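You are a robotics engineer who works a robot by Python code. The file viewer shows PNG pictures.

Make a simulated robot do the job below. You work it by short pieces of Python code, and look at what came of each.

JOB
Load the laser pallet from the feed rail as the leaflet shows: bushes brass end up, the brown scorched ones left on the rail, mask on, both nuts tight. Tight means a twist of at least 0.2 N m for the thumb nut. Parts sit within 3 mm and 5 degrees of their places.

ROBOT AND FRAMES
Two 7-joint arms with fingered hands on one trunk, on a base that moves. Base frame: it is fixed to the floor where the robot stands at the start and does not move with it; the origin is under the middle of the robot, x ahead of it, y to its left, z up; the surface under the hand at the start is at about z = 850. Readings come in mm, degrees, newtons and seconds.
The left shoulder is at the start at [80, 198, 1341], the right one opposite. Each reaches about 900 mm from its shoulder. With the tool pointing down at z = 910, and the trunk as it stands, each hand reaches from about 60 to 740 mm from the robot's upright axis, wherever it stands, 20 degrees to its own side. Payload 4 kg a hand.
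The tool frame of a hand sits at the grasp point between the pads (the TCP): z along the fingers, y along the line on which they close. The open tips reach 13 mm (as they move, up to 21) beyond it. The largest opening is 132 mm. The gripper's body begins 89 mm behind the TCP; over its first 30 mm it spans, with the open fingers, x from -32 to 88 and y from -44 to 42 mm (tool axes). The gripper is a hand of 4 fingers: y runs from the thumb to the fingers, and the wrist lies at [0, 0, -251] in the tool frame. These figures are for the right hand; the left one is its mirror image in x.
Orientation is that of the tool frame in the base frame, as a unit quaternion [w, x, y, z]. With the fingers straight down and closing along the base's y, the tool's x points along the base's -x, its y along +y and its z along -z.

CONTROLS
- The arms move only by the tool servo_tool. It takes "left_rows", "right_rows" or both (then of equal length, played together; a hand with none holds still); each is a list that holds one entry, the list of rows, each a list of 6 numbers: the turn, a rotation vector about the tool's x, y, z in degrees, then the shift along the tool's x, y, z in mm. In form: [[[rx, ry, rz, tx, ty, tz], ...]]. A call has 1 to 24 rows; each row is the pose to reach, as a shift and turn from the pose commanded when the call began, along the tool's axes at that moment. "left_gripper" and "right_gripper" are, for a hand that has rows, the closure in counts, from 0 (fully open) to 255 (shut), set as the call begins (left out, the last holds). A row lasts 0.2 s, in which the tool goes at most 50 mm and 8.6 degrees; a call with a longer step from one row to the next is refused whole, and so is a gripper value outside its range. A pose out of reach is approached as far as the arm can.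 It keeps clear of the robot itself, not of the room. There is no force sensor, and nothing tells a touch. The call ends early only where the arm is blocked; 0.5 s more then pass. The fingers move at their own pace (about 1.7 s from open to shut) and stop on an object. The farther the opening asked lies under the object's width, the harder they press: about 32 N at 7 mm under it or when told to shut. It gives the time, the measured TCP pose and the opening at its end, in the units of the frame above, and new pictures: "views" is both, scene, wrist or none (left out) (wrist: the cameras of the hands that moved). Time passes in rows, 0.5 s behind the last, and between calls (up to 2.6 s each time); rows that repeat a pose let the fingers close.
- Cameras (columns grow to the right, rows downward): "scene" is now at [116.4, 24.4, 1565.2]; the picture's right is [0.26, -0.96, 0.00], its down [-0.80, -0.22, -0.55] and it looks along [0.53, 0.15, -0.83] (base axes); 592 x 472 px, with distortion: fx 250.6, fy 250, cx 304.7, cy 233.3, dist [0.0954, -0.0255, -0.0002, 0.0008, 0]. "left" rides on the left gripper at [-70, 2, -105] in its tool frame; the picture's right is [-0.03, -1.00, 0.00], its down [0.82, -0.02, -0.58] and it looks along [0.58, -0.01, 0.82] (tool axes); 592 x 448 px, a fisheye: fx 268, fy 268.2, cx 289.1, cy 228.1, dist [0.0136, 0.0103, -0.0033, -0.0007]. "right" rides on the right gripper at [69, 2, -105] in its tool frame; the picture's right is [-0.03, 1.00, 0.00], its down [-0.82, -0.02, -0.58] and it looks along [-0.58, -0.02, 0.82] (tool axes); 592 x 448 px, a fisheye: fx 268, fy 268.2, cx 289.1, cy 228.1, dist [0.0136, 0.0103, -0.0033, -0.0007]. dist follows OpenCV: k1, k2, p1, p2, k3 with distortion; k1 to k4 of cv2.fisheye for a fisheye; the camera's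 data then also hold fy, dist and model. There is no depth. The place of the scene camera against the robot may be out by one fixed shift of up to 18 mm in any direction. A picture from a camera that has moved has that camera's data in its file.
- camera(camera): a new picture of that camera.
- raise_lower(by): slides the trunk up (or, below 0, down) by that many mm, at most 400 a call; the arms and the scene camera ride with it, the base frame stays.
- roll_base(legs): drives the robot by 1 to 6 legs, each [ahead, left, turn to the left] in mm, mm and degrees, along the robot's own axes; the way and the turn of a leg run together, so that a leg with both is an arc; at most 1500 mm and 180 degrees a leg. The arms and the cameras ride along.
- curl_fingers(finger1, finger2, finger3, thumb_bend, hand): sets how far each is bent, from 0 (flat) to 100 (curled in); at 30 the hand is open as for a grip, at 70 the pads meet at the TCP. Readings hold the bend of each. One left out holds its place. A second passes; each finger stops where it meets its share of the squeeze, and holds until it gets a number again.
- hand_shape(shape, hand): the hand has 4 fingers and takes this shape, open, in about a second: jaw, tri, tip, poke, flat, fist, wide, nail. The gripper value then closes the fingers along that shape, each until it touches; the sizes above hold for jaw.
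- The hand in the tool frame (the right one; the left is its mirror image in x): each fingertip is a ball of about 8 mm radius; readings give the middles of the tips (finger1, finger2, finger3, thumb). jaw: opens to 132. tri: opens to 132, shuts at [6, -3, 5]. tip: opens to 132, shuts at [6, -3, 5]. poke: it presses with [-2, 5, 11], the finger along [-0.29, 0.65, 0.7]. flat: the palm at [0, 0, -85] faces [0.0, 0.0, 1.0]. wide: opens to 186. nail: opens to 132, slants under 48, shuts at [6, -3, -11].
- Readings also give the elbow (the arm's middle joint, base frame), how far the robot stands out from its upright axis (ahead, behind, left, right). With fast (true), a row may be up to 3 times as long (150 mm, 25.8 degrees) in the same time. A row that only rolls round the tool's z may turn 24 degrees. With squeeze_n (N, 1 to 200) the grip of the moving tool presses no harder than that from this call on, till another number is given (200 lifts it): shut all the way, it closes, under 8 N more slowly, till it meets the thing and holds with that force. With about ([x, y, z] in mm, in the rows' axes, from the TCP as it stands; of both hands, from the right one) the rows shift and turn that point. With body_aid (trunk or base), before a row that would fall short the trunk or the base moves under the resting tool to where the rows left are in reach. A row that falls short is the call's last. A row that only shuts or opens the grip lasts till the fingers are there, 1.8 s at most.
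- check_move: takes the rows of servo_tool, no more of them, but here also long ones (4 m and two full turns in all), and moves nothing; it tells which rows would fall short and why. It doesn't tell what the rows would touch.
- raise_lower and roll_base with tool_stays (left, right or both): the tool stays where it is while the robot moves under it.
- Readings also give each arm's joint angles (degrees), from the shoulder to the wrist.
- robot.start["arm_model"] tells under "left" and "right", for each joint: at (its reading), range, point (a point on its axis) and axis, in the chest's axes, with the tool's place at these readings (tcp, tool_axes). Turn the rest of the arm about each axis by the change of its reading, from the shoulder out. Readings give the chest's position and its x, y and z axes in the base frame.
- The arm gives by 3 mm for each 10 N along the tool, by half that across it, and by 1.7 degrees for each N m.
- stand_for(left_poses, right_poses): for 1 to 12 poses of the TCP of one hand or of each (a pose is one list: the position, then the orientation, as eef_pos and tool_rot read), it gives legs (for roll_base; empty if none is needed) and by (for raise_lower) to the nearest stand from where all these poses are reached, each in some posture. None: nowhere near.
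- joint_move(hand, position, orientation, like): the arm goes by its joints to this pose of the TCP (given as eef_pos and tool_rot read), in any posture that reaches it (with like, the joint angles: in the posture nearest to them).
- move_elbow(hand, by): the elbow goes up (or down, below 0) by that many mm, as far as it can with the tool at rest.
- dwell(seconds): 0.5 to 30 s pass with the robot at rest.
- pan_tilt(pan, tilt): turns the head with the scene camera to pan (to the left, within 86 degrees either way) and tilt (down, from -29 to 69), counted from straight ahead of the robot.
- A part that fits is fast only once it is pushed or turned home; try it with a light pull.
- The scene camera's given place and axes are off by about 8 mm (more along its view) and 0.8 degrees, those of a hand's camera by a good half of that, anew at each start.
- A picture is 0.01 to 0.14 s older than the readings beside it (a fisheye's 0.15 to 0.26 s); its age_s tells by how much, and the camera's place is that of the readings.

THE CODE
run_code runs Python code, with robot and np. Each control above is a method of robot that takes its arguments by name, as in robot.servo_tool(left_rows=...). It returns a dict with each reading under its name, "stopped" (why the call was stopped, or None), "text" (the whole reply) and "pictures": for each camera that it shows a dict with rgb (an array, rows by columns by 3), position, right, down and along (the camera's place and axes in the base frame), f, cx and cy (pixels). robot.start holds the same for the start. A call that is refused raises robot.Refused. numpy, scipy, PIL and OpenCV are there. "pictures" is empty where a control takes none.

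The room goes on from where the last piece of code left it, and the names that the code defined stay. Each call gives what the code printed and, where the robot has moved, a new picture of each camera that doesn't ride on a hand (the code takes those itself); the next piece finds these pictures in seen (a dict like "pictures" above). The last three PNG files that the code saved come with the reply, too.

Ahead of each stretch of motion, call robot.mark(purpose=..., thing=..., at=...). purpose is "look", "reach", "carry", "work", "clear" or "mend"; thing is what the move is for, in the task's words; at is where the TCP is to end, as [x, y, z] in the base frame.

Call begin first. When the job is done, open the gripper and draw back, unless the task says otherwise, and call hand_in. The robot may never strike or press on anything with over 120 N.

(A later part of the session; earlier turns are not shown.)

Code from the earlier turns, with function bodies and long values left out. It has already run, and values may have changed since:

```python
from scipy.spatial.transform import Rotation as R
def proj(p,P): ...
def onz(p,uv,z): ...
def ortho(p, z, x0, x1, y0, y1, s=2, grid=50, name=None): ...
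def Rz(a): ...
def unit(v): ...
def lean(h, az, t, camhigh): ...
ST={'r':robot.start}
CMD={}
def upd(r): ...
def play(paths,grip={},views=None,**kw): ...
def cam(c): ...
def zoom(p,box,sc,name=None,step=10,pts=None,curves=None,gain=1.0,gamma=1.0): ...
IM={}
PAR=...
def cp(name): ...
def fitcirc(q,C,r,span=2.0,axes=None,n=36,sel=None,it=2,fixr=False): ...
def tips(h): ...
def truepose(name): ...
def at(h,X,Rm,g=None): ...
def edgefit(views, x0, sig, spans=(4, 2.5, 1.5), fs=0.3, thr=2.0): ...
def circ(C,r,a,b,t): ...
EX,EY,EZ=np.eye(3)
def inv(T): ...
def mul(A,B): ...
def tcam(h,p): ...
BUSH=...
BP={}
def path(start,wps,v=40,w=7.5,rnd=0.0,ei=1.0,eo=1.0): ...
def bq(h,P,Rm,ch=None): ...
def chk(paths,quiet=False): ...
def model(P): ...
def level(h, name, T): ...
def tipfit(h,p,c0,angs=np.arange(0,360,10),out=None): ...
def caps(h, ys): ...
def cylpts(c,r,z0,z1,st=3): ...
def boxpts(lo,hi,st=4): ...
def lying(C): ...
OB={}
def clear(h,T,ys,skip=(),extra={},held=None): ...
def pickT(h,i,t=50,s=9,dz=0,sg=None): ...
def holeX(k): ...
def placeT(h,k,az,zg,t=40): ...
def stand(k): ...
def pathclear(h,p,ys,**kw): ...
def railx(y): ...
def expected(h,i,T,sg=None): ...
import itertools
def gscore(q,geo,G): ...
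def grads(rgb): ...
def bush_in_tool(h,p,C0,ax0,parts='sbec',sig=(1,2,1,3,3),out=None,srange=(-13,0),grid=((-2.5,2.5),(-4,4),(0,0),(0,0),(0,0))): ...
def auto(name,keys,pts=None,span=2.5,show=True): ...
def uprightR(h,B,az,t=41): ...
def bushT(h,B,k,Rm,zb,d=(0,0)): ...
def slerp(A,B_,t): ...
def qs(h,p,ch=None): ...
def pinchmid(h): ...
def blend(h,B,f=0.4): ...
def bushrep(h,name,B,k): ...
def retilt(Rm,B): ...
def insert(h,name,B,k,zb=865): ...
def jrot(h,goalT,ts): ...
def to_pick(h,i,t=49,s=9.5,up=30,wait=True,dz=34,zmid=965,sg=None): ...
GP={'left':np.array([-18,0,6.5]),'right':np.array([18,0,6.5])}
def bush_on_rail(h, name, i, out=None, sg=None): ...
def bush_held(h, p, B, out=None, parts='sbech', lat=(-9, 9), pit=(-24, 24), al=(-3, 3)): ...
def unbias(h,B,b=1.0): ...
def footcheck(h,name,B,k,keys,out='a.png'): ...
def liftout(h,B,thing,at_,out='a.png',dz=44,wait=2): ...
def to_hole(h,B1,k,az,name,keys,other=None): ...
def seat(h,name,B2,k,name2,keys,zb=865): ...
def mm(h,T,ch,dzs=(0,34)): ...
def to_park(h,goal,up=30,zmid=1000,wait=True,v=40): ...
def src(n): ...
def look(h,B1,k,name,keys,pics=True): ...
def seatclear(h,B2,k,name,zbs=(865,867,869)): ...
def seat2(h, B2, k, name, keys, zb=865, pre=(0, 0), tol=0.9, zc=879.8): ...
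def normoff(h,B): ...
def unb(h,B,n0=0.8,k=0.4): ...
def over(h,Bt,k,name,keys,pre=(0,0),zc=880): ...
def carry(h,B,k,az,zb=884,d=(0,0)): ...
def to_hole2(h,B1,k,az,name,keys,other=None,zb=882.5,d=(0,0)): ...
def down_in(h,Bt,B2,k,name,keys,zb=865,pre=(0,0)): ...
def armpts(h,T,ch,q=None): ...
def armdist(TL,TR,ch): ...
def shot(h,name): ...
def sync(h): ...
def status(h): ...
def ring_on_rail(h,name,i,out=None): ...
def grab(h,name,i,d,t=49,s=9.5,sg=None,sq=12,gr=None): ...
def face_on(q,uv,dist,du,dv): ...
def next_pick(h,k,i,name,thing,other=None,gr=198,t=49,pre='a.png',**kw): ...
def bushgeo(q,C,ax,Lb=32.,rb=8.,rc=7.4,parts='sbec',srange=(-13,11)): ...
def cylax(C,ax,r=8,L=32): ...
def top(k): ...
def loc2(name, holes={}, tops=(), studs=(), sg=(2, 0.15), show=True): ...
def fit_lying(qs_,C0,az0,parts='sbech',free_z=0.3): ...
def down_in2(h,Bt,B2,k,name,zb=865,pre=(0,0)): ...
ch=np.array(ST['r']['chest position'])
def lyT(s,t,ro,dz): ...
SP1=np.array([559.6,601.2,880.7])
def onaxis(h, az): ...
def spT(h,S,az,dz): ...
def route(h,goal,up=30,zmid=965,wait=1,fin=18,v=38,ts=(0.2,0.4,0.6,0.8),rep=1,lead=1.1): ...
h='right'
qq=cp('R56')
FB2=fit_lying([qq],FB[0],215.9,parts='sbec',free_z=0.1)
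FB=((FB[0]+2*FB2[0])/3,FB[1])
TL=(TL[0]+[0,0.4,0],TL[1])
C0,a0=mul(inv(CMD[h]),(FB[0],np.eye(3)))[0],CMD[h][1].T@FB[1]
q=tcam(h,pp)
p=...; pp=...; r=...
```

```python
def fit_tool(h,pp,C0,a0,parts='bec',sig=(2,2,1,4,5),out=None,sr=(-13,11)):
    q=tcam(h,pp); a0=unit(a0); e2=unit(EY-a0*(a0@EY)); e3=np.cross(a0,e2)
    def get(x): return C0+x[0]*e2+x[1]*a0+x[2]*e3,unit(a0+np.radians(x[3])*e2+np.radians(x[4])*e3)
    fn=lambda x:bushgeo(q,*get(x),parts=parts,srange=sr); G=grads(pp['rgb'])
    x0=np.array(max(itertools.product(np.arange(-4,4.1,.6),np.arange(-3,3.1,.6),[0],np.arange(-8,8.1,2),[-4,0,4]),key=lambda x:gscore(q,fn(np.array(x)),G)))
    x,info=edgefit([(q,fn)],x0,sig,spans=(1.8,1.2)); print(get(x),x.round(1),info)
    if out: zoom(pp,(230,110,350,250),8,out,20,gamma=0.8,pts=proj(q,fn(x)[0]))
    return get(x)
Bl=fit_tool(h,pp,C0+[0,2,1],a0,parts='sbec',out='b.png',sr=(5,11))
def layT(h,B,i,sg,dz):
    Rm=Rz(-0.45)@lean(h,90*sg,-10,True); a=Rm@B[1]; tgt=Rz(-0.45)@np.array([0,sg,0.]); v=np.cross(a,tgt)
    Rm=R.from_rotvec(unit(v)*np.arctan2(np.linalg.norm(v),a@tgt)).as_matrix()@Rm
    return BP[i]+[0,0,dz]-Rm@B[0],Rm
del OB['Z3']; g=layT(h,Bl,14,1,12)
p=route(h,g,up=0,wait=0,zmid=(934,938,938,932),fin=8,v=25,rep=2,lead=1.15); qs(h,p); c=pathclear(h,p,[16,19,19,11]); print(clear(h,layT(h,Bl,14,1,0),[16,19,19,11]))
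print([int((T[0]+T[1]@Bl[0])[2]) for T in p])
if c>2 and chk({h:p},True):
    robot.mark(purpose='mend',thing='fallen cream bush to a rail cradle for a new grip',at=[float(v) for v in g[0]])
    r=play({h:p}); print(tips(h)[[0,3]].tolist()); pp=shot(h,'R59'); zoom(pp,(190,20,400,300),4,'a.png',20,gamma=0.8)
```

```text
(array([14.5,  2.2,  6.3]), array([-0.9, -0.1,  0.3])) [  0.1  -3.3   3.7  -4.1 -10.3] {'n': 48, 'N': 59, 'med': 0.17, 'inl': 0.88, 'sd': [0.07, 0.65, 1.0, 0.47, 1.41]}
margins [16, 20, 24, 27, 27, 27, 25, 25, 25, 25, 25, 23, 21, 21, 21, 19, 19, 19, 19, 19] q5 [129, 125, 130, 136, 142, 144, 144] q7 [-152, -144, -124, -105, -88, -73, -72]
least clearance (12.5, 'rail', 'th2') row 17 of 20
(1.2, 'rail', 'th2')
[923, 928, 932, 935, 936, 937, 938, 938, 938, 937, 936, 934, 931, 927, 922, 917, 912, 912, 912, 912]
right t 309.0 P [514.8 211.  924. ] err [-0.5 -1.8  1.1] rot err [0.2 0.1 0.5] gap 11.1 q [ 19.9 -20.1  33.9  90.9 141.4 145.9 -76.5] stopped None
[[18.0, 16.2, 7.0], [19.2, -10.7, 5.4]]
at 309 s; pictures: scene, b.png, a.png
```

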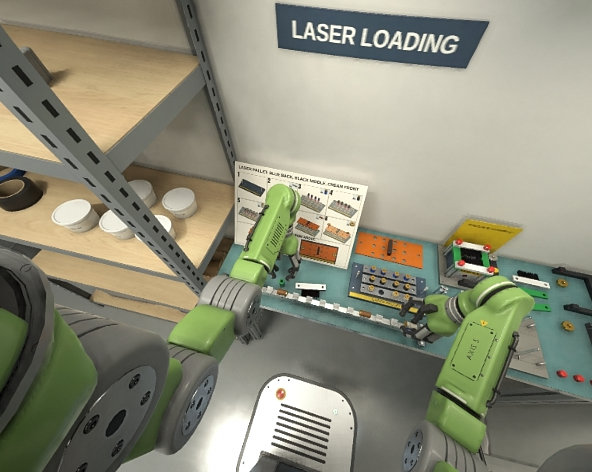

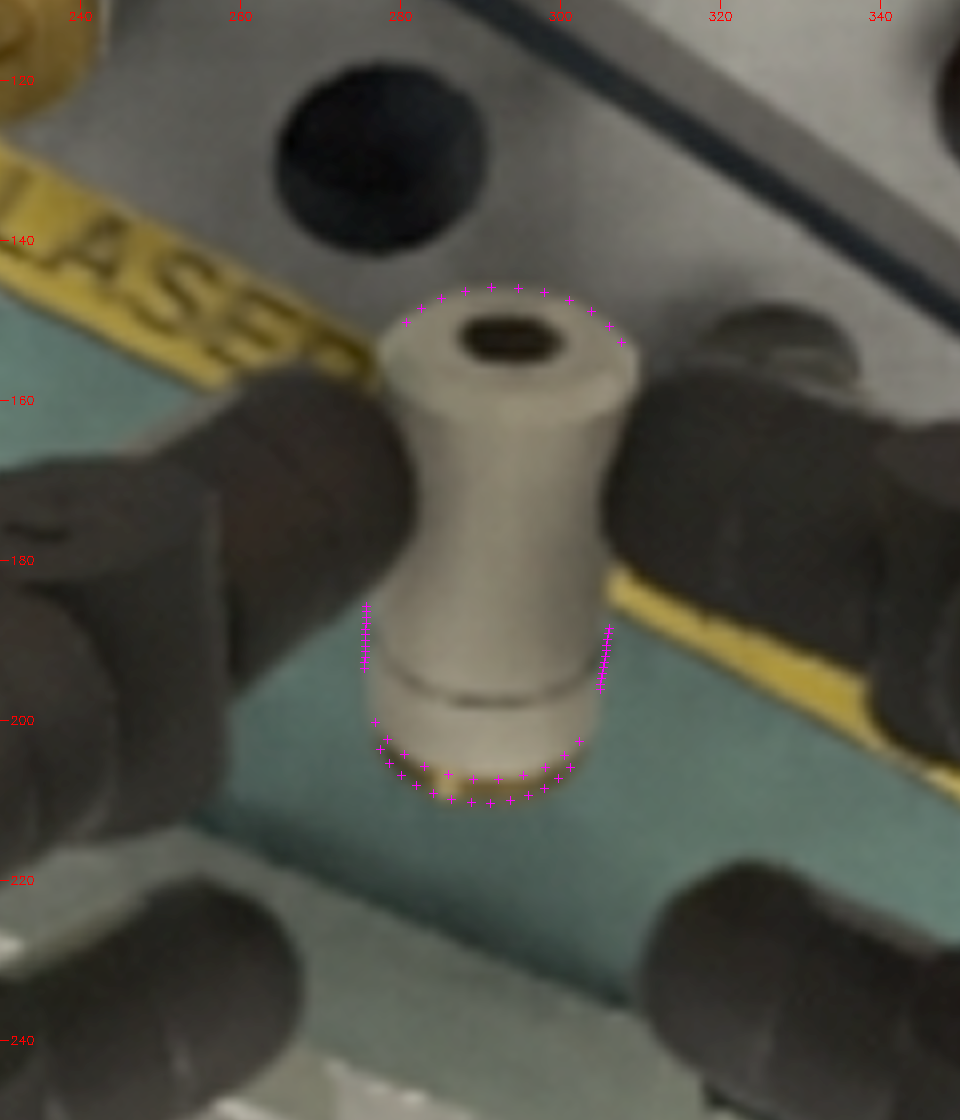

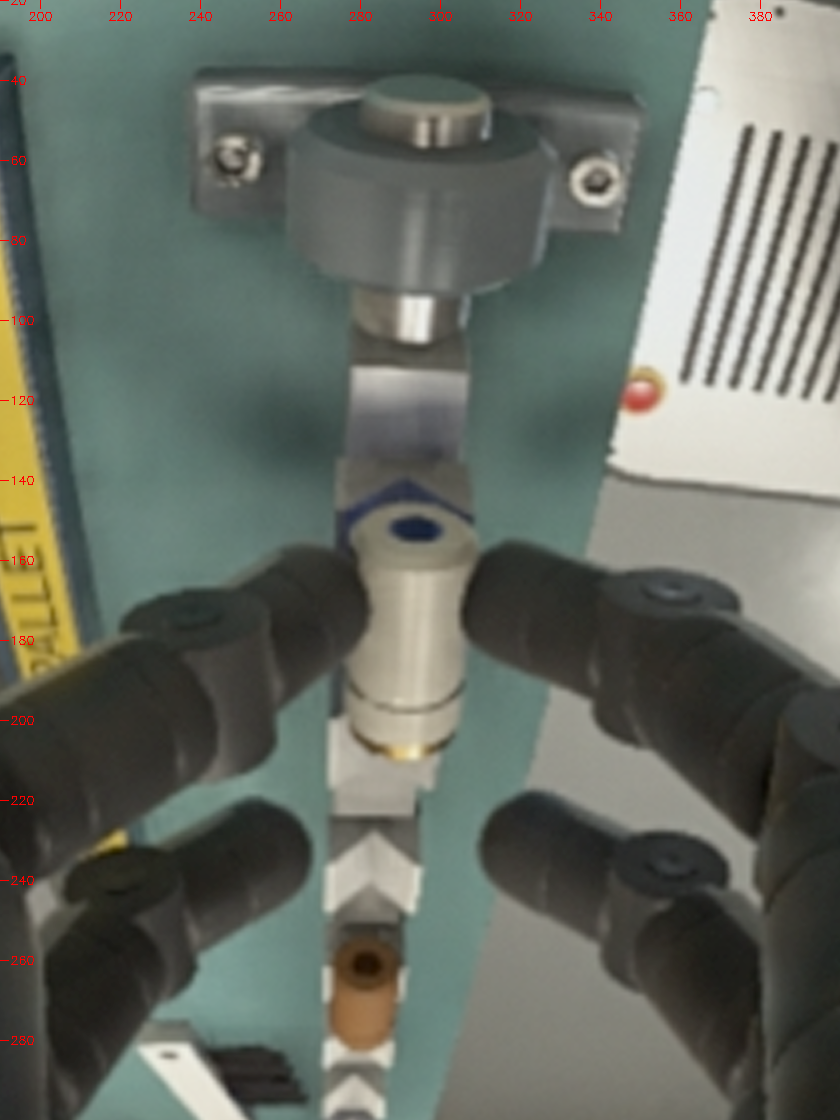

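```python
qq=cp('R59'); T=truepose('R59'); print(T[0]-CMD[h][0])
for uv in ((290.8,141),(283.3,234),(281.3,260.5)): print(uv,onz(qq,uv,890.8) if uv[1]<250 else onz(qq,uv,900))
for uv in ((274,135),(307.5,135),(271.5,224),(295,224)): print(uv,onz(qq,uv,886))
Bl2=fit_tool(h,pp,Bl[0]*.5+np.array([12.5,2.2,9])*.5,unit(Bl[1]+[0,0,-.06]),parts='sbec',sig=(2,2,.4,3,2),out='b.png',sr=(5,11))
print(T[0]+T[1]@Bl2[0],T[1]@Bl2[1],BP[14])
zoom(pp,(240,100,340,290),6,'a.png',10,gamma=0.8,pts=proj(qq,[BP[i]+[0,dy,-9.2] for i in (14,13,12) for dy in (-10,10)]+[BP[11]+[0,-16,0]]));
```

```text
[ 0.2 -1.8  1.1]
(290.8, 141) [[514.5 192.1 890.8]]
(283.3, 234) [[515.  283.4 890.8]]
(281.3, 260.5) [[515.7 311.6 900. ]]
(274, 135) [[523.7 191.8 886. ]]
(307.5, 135) [[505.2 191.  886. ]]
(271.5, 224) [[524.5 276.6 886. ]]
(295, 224) [[506.  276.1 886. ]]
(array([14.1,  2.2,  7.6]), array([-0.9, -0.1,  0.3])) [-0.1 -0.6 -0.1  0.2 -2.1] {'n': 47, 'N': 59, 'med': 0.27, 'inl': 0.87, 'sd': [0.08, 0.32, 0.38, 0.42, 0.73]}
[514.1 200.2 912. ] [-0.  1.  0.] [513.9 201.2 900. ]
at 309 s; pictures: b.png, a.png
```

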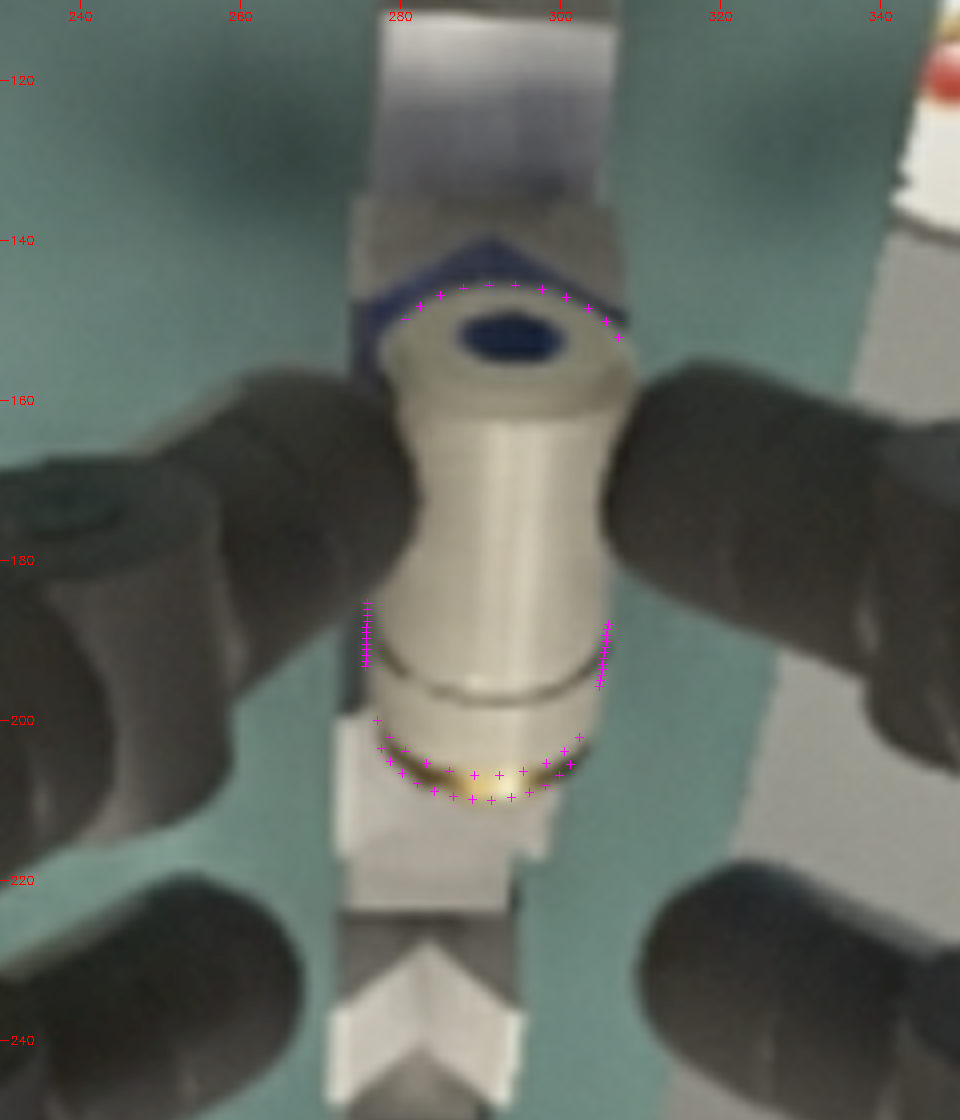

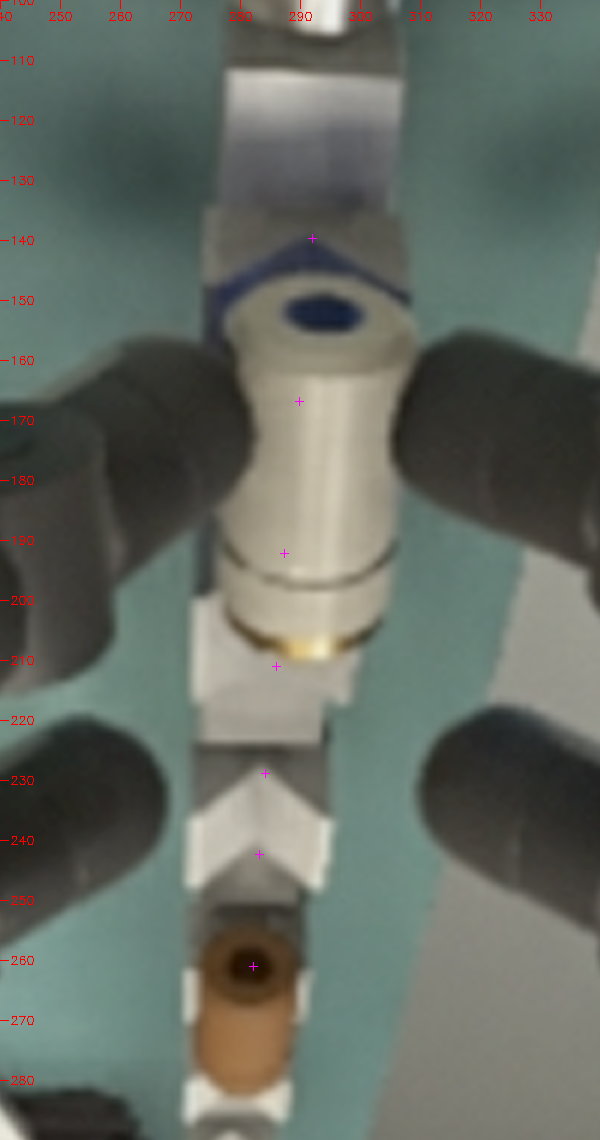

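```python
CMD[h]=truepose('R59'); P0,R0=CMD[h]; g=(P0+[0.5,0.5,-11.2],R0)
p=path(CMD[h],[g+(5,)],eo=1.5); p+=[p[-1]]
r=play({h:p}); print(tips(h)[[0,3]].tolist())
BUSH[14]=('cream',1)
g=pickT(h,14,51,9.6,0.3); g=(g[0]+[0.6,0,0],g[1])
G0=CMD[h][0]+CMD[h][1]@GP[h]; G1=g[0]+g[1]@GP[h]
w=[at(h,G0*(1-t)+G1*t+[0,0,3*np.sin(np.pi*t)],slerp(CMD[h][1],g[1],t)) for t in (0.2,0.4,0.6,0.8)]+[g]
w[0]=(w[0][0]+[0,0,0],w[0][1])
p=[CMD[h]]*2+path(CMD[h],w,w=8,rnd=0.3,eo=1.6); p+=[p[-1]]*2
qs(h,p); c=pathclear(h,p,[23]*4); print([armdist(CMD['left'],T,ch) for T in p[-3:]])
if c>2 and chk({h:p},True):
    robot.mark(purpose='mend',thing='cream bush, gripped anew at its brass end',at=[float(v) for v in g[0]])
    play({h:p},grip={h:198}); pp=shot(h,'R60'); d=ring_on_rail(h,'R60',14,'a.png'); print(tips(h))
```

```text
right t 310.5 P [514.6 211.6 914. ] err [-1.4  0.1  1.2] rot err [ 0.   0.2 -0.1] gap 16.1 q [ 19.6 -19.2  31.9  90.5 143.3 143.2 -74.5] stopped None
[[17.5, 13.8, 6.2], [17.7, -17.5, 5.0]]
margins [20, 20, 21, 25, 30, 33, 36, 36, 34, 34, 33, 33, 31, 31, 31] q5 [143, 135, 120, 99, 88] q7 [-74, -64, -41, -25, -16]
least clearance (6.3, 'rail', 'f22') row 9 of 15
[218, 218, 218]
right t 315.2 P [514.3 228.4 891.7] err [-0.3  1.2  1.3] rot err [ 0.1 -0.1 -0.5] gap 30.1 q [-32.5 -10.2  26.3  68.7  78.1 144.6 -31.2] stopped None
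bush in tool [22.73, 0.49, 14.28] shift(lat,along,norm) tilt(lat,pitch) [-0.07, 1.47, -0.02, -0.0, -0.02] {'n': 34, 'N': 34, 'med': 0.22, 'inl': 0.79, 'sd': [0.1, 0.07, 0.1, 0.1, 0.1]}
bush offset [0.08, 1.47, -0.02] true-cmd [0.3, 0.9, 0.9]
[[ 18.1  22.6   4.9]
 [-18.3  23.1   5.1]
 [-17.7 -23.5   5.2]
 [ 19.6 -23.5   5.3]]
at 315 s; pictures: scene, a.png
```

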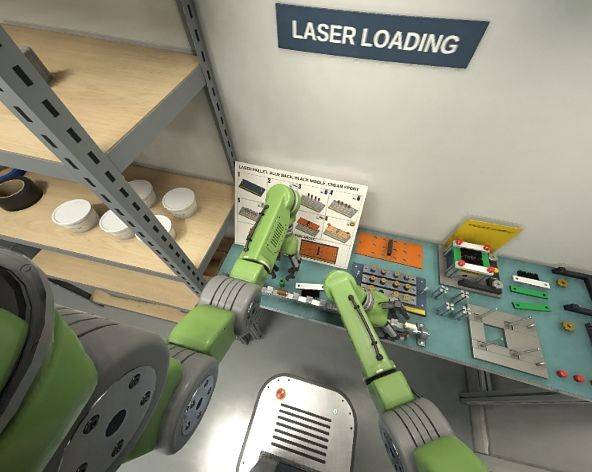

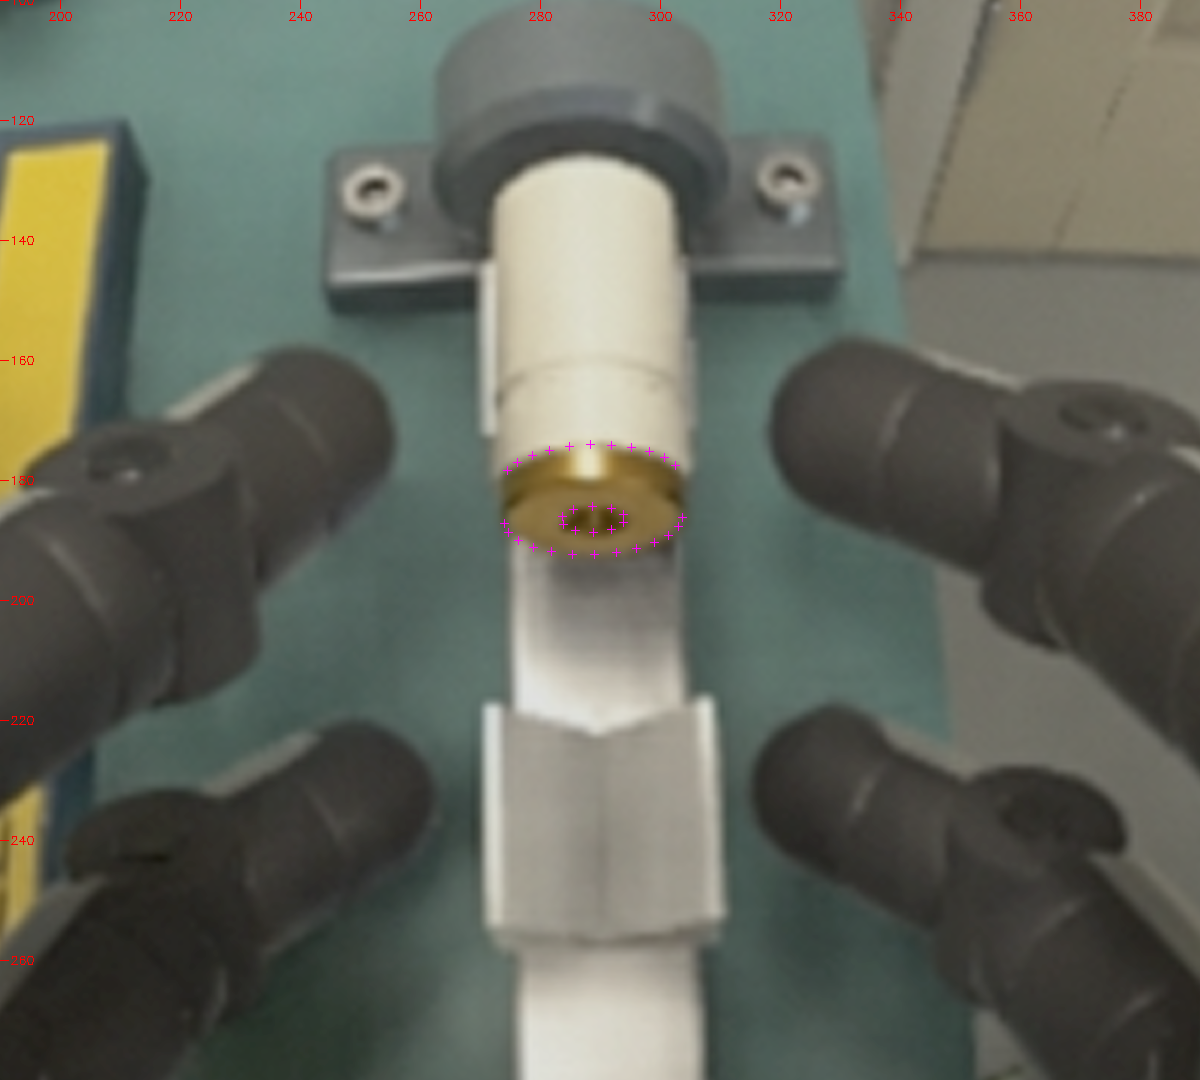

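```python
CMD[h]=truepose('R60'); B=expected(h,14,CMD[h]); B=(np.array([22.73,0.49,14.28]),B[1])
r=upd(robot.curl_fingers(finger1=71,thumb_bend=66,hand=h)); print(tips(h)[[0,3]].tolist(),r[h+'_bend'],r[h+'_finger_gap'])
if r[h+'_finger_gap']<16.5:
    B1=liftout(h,B,'cream bush to front strip hole 3',holeX('Z3')+[0,0,890],wait=2,dz=42); print(normoff(h,B1))
    Bu=unb(h,B1,n0=0.6)
    for az in (126,129,132,135):
        Rm=uprightR(h,Bu,az); print(az,[(clear(h,bushT(h,Bu,'Z3',Rm,zb),[13,23,23,15]),clear(h,bushT(h,Bu,'Z3',Rm,zb),[21]*4)) for zb in (867,869)])
```

```text
[[18.6, 13.7, 6.0], [18.3, -14.6, 6.5]] [66.0, 61.0, 61.0, 66.0] 14.0
right t 318.2 P [513.9 229.9 931.9] err [-1.   1.8 -1.4] rot err [ 0.1 -0.1  0.3] gap 13.4 q [-32.8 -16.2  37.1  69.6  68.4 154.4 -43.5] stopped None
[[18.1, 12.5, 6.2], [21.1, -14.4, 6.7]] 13.4
held bush [24.7, 0.1, 13.2] pinch at 8.5 x [0.1, -0.48, -0.45, -6.68, -0.91] angle to tool z 40.0 lat -6.2 {'n': 67, 'N': 69, 'med': 0.24, 'inl': 0.9, 'sd': [0.06, 0.22, 0.38, 0.22, 0.39]}
(0.45356094167194394, 0.8652588580214338)
126 [((0.5, 'Y4', 'f11'), (-2.7, 'Y4', 'f11')), ((2.0, 'Y4', 'f11'), (-0.8, 'Y4', 'f11'))]
129 [((1.4, 'Y4', 'f11'), (-2.0, 'Y4', 'f11')), ((2.8, 'Y4', 'f11'), (-0.2, 'Y4', 'f11'))]
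132 [((2.4, 'Y4', 'f11'), (-1.1, 'Y4', 'f11')), ((3.6, 'Y4', 'f11'), (0.5, 'Y4', 'f11'))]
135 [((1.1, 'Z4', 'f11'), (0.2, 'Y4', 'f11')), ((2.5, 'Z4', 'f11'), (1.6, 'Y4', 'f11'))]
at 318 s; pictures: scene, a.png
```

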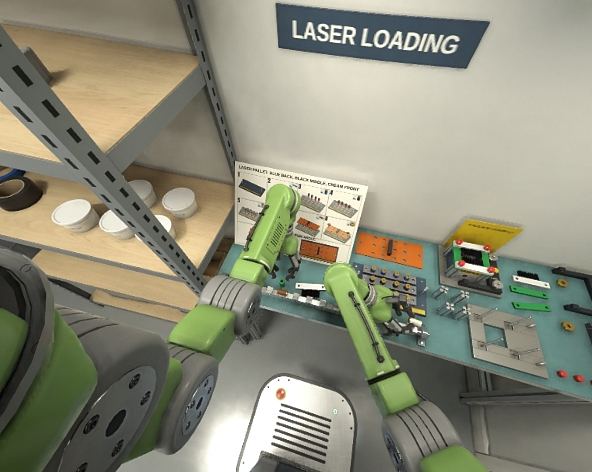

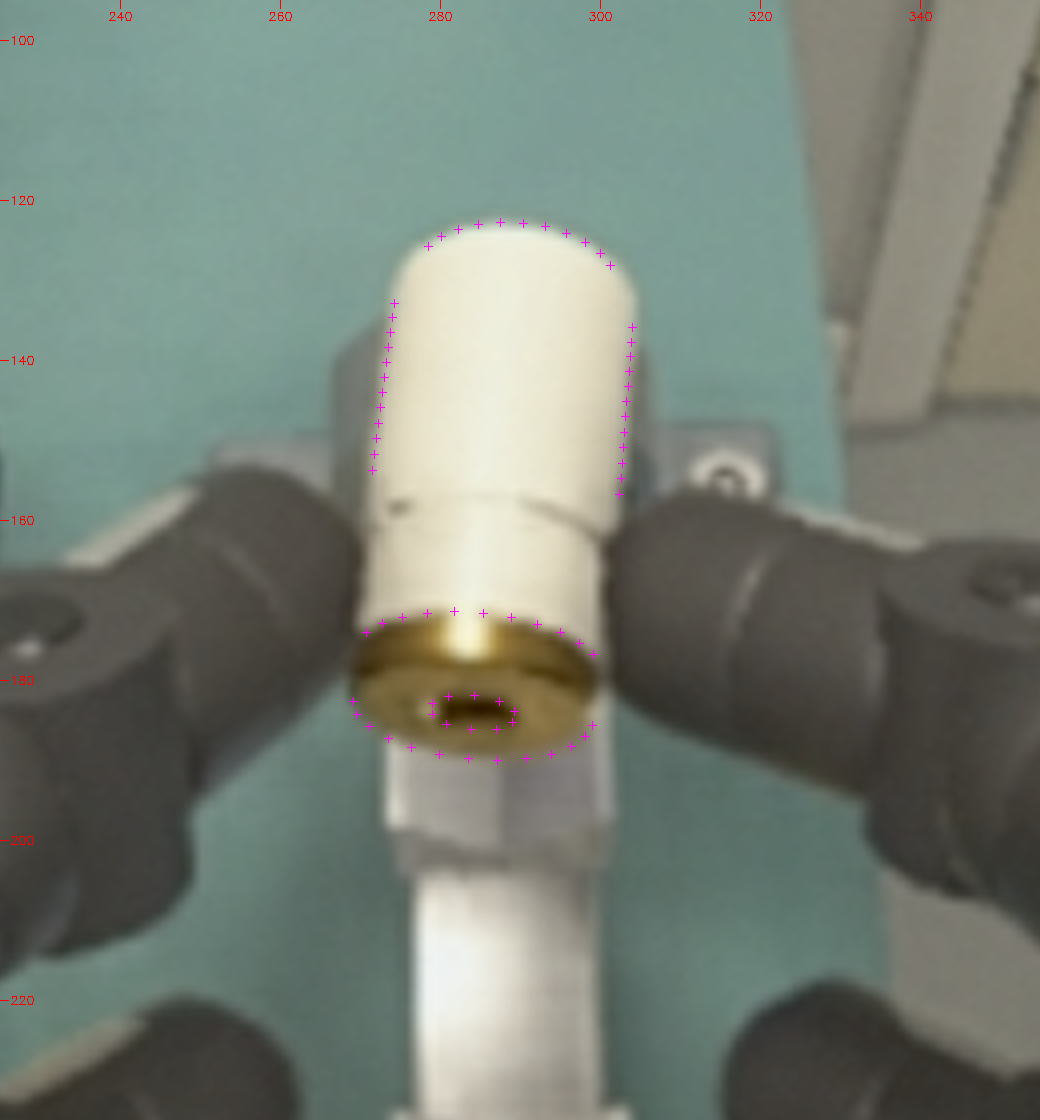

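```python
ch=np.array(ST['r']['chest position'])
for az in (133,135,137,210,220,225,230,235,240,250):
    Rm=uprightR(h,Bu,az); T=bushT(h,Bu,'Z3',Rm,868); q_=bq(h,*T,ch); print(az,clear(h,T,[13,23,23,15]),clear(h,T,[19.5]*4),None if q_ is None else q_.round(),mm(h,T,ch,(0,15,45)))
```

```text
133 (2.7, 'Z4', 'f11') (0.5, 'Y4', 'f11') [-30. -14.  30.  78. 105. 109. 128.] 43
135 (1.8, 'Z4', 'f11') (1.3, 'Y4', 'f11') [-30. -15.  30.  79. 106. 107. 128.] 44
137 (1.0, 'Z4', 'f11') (2.2, 'Y4', 'f11') [-30. -16.  31.  80. 107. 105. 127.] 45
210 (5.3, 'Z2', 'th1') (3.2, 'Z4', 'f12') None -1
220 (6.9, 'Z2', 'th1') (6.4, 'Z4', 'f12') [   7.  -57.   86.   48. -161.   56.    9.] -1
225 (8.0, 'stripZ', 'f12') (7.2, 'stripZ', 'f12') [   9.  -55.   86.   45. -160.   61.   -0.] -1
230 (7.9, 'stripZ', 'f12') (7.3, 'stripZ', 'f12') [  11.  -53.   87.   42. -159.   66.   -8.] 0
235 (7.9, 'stripZ', 'f12') (6.1, 'Y3', 'th2') [  13.  -50.   87.   39. -159.   71.  -15.] 0
240 (7.5, 'Y3', 'th2') (4.8, 'Y3', 'th2') [  14.  -47.   87.   36. -160.   76.  -22.] 0
250 (5.2, 'Y3', 'th2') (2.4, 'Y3', 'th2') [  16.  -41.   91.   22. -161.   83.  -36.] -1
at 318 s; pictures: none, as the robot has not moved
```

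```python
h='right'
p,Rm=carry(h,Bu,'Z3',134.5,883,(0.8,-0.3)); p+=[p[-1]]; qs(h,p); c=pathclear(h,p,[13,23,23,15]); print(min(armdist(CMD['left'],T,ch) for T in p))
if c>1 and chk({h:p},True):
    r=play({h:p}); print(tips(h)[[0,3]].tolist())
    pp=shot(h,'R61'); B2=bush_held(h,pp,B1,'b.png',lat=(-3,3),pit=(-4,4),al=(-.75,.75)); print(normoff(h,B2))
    loc2('R61',{'Z5':None,'Y5':None,'Z3':np.arange(50,220,8)},('Z4','Y4','X4'))
    Bt=unb(h,((B2[0]+B1[0])/2,unit(B2[1]+B1[1])),n0=0.6); bushrep(h,'R61',Bt,'Z3')
    qq=cp('R61'); zoom(pp,(180,20,480,240),4,'c.png',20,gamma=0.8,pts=proj(qq,circ(model(PAR)['Z3'],8.6,np.array([1.,0,0]),EY,np.arange(0,360,20))[0]))
```

```text
margins [24, 24, 26, 25, 27, 27, 29, 30, 31, 34, 33, 36, 39, 40, 41, 43, 46, 49, 47, 47, 47, 47, 47] q5 [83, 86, 86, 90, 94, 98, 104, 104] q7 [-20, 4, 24, 49, 73, 98, 124, 124]
least clearance (13.5, 'Z4', 'f12') row 20 of 23
193
right t 322.9 P [613.5 277.8 923.3] err [-1.2  1.7 -1.3] rot err [-0.2 -0.   0.5] gap 13.4 q [-30.4  -2.    3.7  99.5 101.8 114.6 119.3] stopped None
[[18.1, 12.5, 6.2], [21.1, -14.4, 6.7]]
held bush [24.5, 0.1, 14.4] pinch at 9.3 x [-0.02, -0.74, -1.77, -0.43, -2.64] angle to tool z 42.7 lat -6.7 {'n': 63, 'N': 69, 'med': 0.22, 'inl': 0.87, 'sd': [0.07, 0.19, 0.36, 0.25, 0.38]}
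(1.7730267219174778, 0.8869908014278816)
[('Z5', [0.1, -0.1], 0.08), ('Y5', [-0.9, 0.4], 0.1), ('Z3', [0.1, -0.1], 0.16), ('tZ4', [0.5, 0.0], 0.25), ('tY4', [-0.1, -0.2], 0.13), ('tX4', [1.7, -0.7], 0.2)]
loc R61 [-0.11, 0.06, 0.09, 0.07, -0.07, -0.08] rms 1.22
bush foot [603.5 283.4 881. ] off [-0.88, 1.26] tilt [0.7, -1.0] true-cmd [-1.5, 1.5, -1.8]
at 323 s; pictures: scene, b.png, c.png
```

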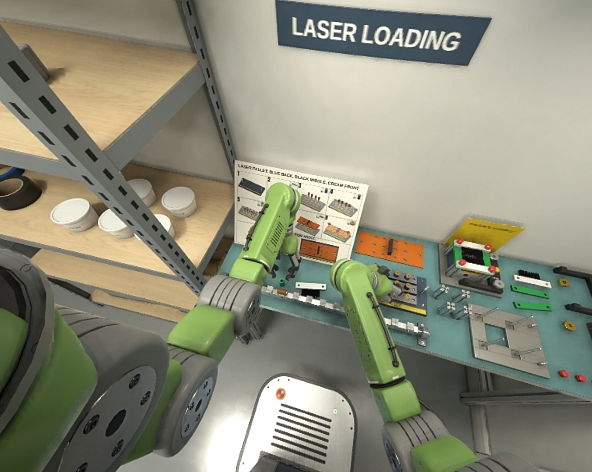

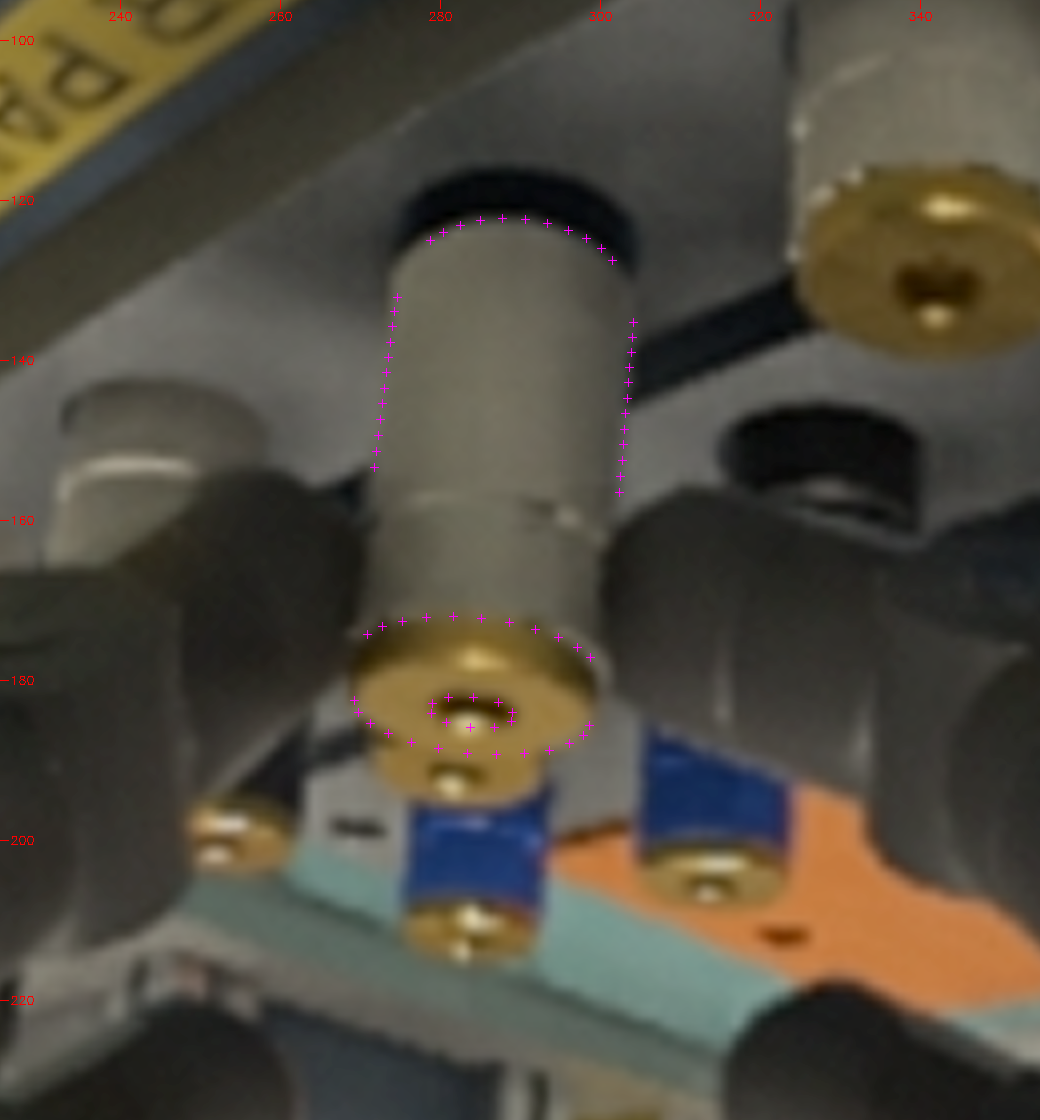

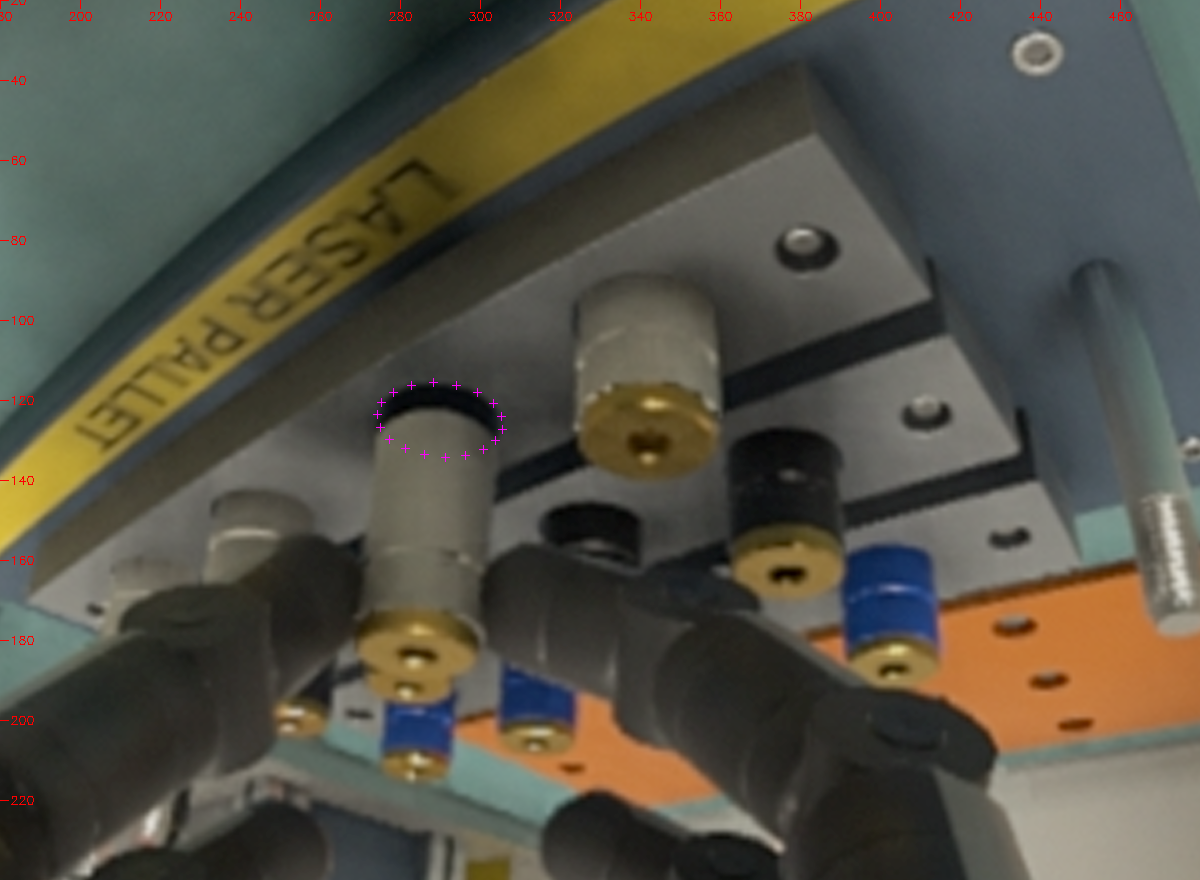

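```python
nm=down_in2(h,Bt,B2,'Z3','R61',zb=868.5,pre=(-0.25,0.3))
loc2(nm,{'Z5':None},('Z4','Y4','X4')); bushrep(h,nm,Bt,'Z3'); print(tips(h)[[0,3]].tolist())
```

```text
bush foot [603.5 283.4 881. ] off [-0.88, 1.26] tilt [0.7, -1.0] true-cmd [-1.5, 1.5, -1.8]
right t 324.2 P [612.8 277.8 912. ] err [-0.5  0.5  1.5] rot err [0.  0.2 0.1] gap 13.4 q [-31.   -1.6   2.4  97.8 102.1 112.  122.8] stopped None
[('Z5', [-0.1, -0.0], 0.08), ('tZ4', [0.5, 0.2], 0.14), ('tY4', [-0.8, 0.2], 0.35), ('tX4', [1.1, -0.6], 0.29)]
loc R61s [0.1, 0.22, 0.15, 0.02, -0.01, -0.02] rms 0.58
bush foot [603.8 282.7 869.3] off [-0.62, 0.54] tilt [0.1, -0.0] true-cmd [-0.3, 0.2, 0.8]
[[18.1, 12.5, 6.2], [21.1, -14.4, 6.7]]
at 324 s; pictures: scene, a.png
```

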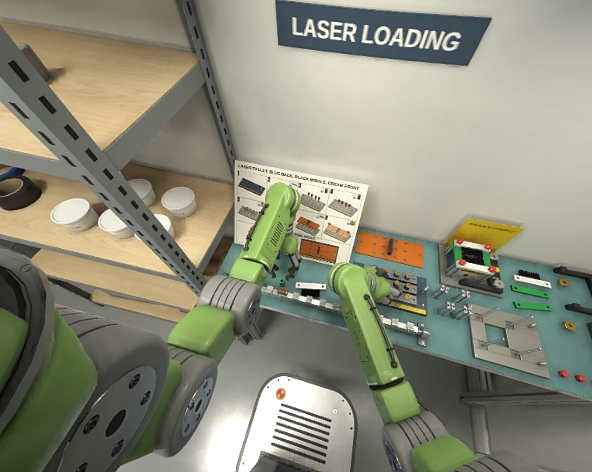

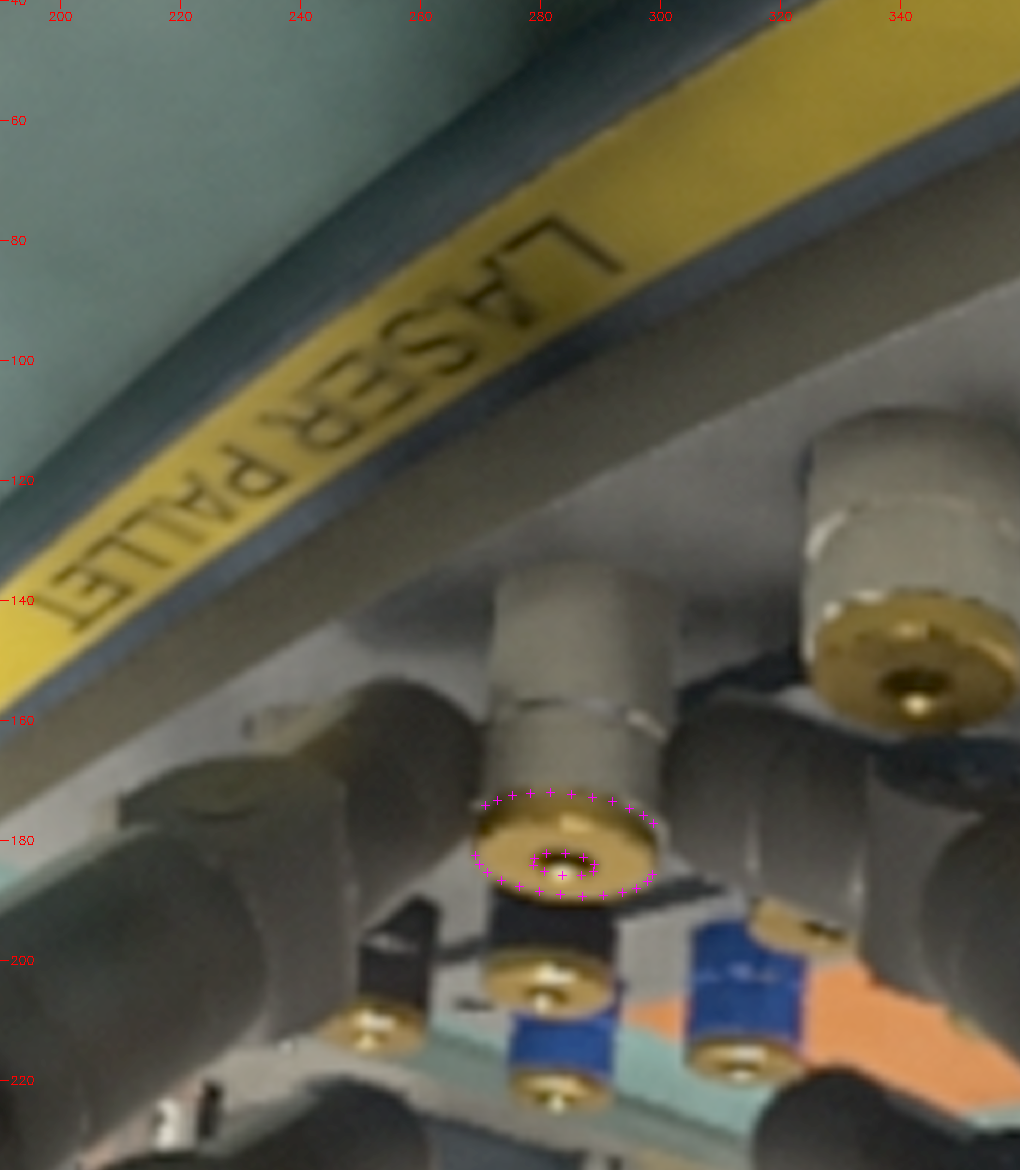

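```python
CMD['right']=truepose(nm)
robot.mark(purpose='clear',thing='cream bush in front hole 3',at=[float(v) for v in CMD['right'][0]])
r=play({'right':[CMD['right']]*3},grip={'right':207}); print(tips('right'))
pp=shot('right','R62'); qq=cp('R62'); zoom(pp,(190,40,360,235),6,'a.png',20,gamma=0.7,pts=proj(qq,[top('Z3'),top('Z4')]))
pp=shot('left','L62'); qq=cp('L62'); print(truepose('L62')[0]-CMD['left'][0],qq['position'])
Co,ro,e=fitcirc(qq,SP1,8,2.5,it=3); Ci,ri,e2=fitcirc(qq,Co,4.1,0.8,it=3); print(Co,ro,e,Ci,ri,e2)
zoom(pp,(260,150,320,206),14,'b.png',10,pts=proj(qq,np.vstack([circ(C,r_,np.array([1.,0,0]),EY,np.arange(0,360,20))[0] for C,r_ in ((Co,ro),(Ci,ri))])));
```

```text
right t 325.6 P [612.9 277.8 912.2] err [-0.2  0.3  0.9] rot err [-0.  0.  0.] gap 25.4 q [-31.   -1.7   2.4  97.8 102.1 112.  122.8] stopped None
[[ 18.3  20.4   4.3]
 [-18.1  20.4   5.5]
 [-18.2 -20.9   4.5]
 [ 18.6 -21.5   5.2]]
[-1.4  0.2  1.3] [ 558.1  601.3 1029.6]
[558.5 600.4 880.7] 8.430275238763855 0.1151949187413937 [558.5 600.4 880.7] 5.087874251301284 0.08836890844646403
at 326 s; pictures: scene, a.png, b.png
```

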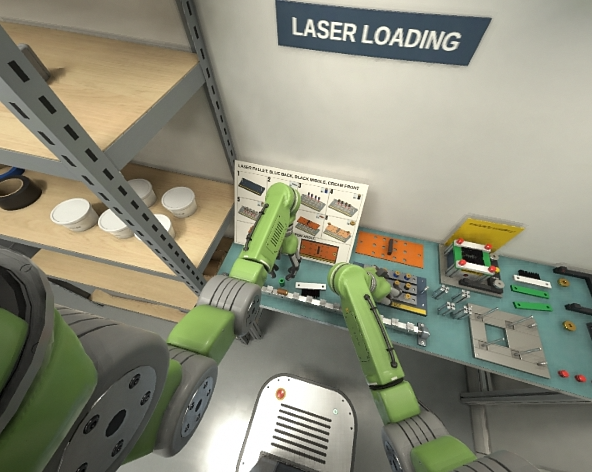

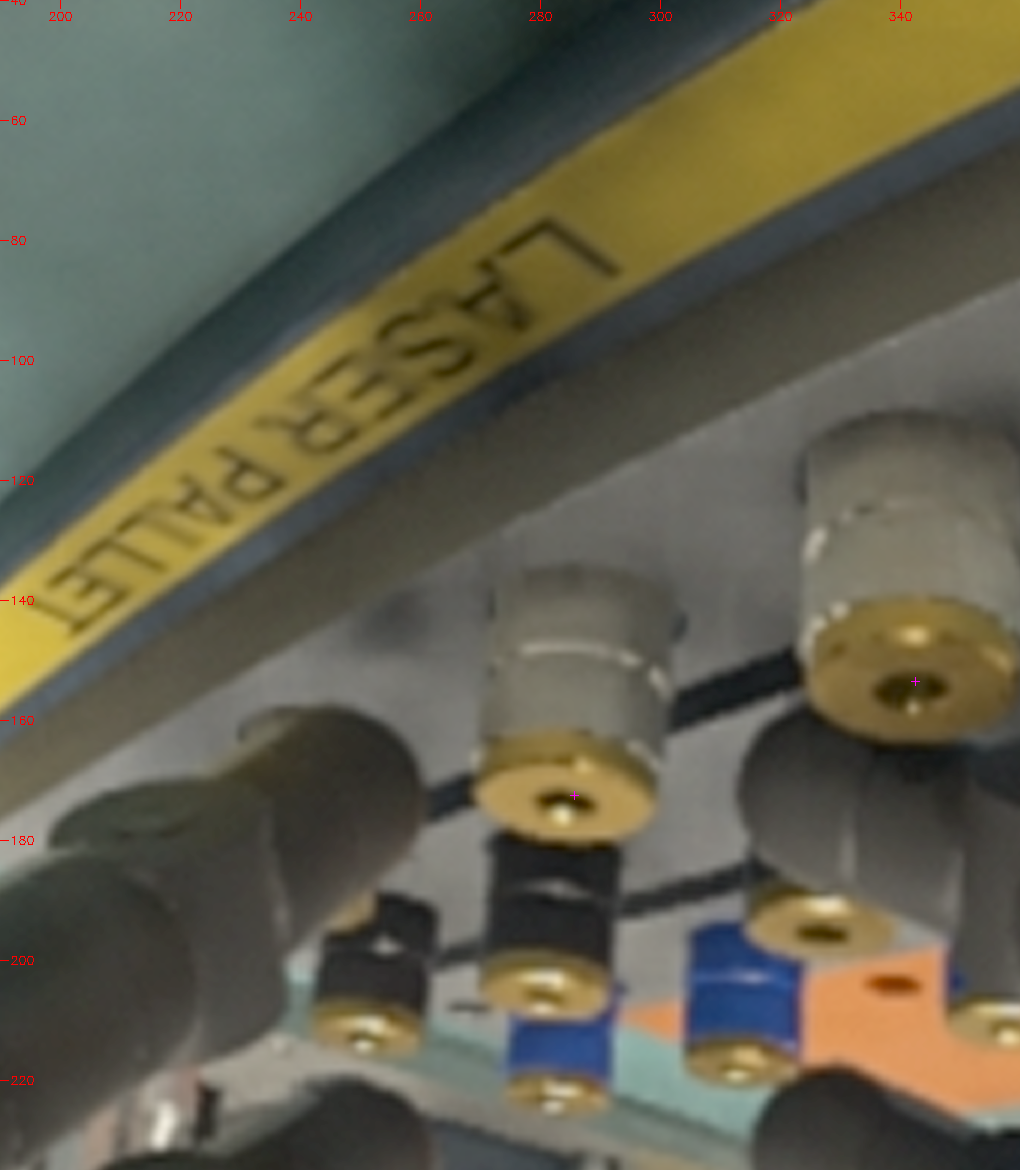

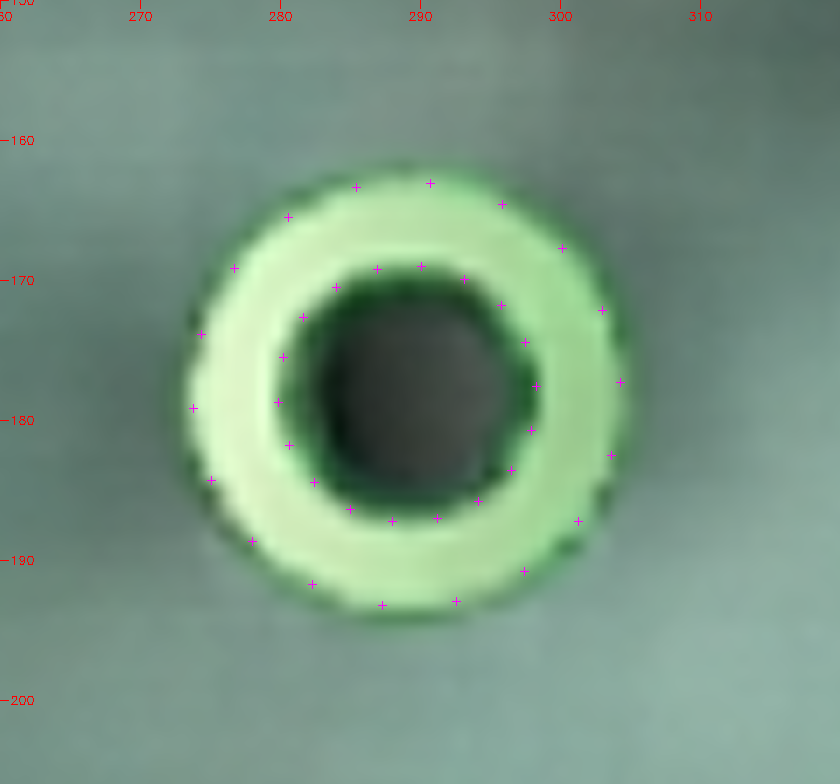

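```python
OB['Z3']=stand('Z3')
qq=cp('R51'); ortho(qq,855,470,870,-420,-60,s=3,grid=50,name='a.png'); zoom(IM['R51']['p'],(290,0,380,80),12,'b.png',10); zoom(IM['R51']['p'],(70,0,220,80),8,'c.png',10);
```

```text
at 326 s; pictures: a.png, b.png, c.png
```

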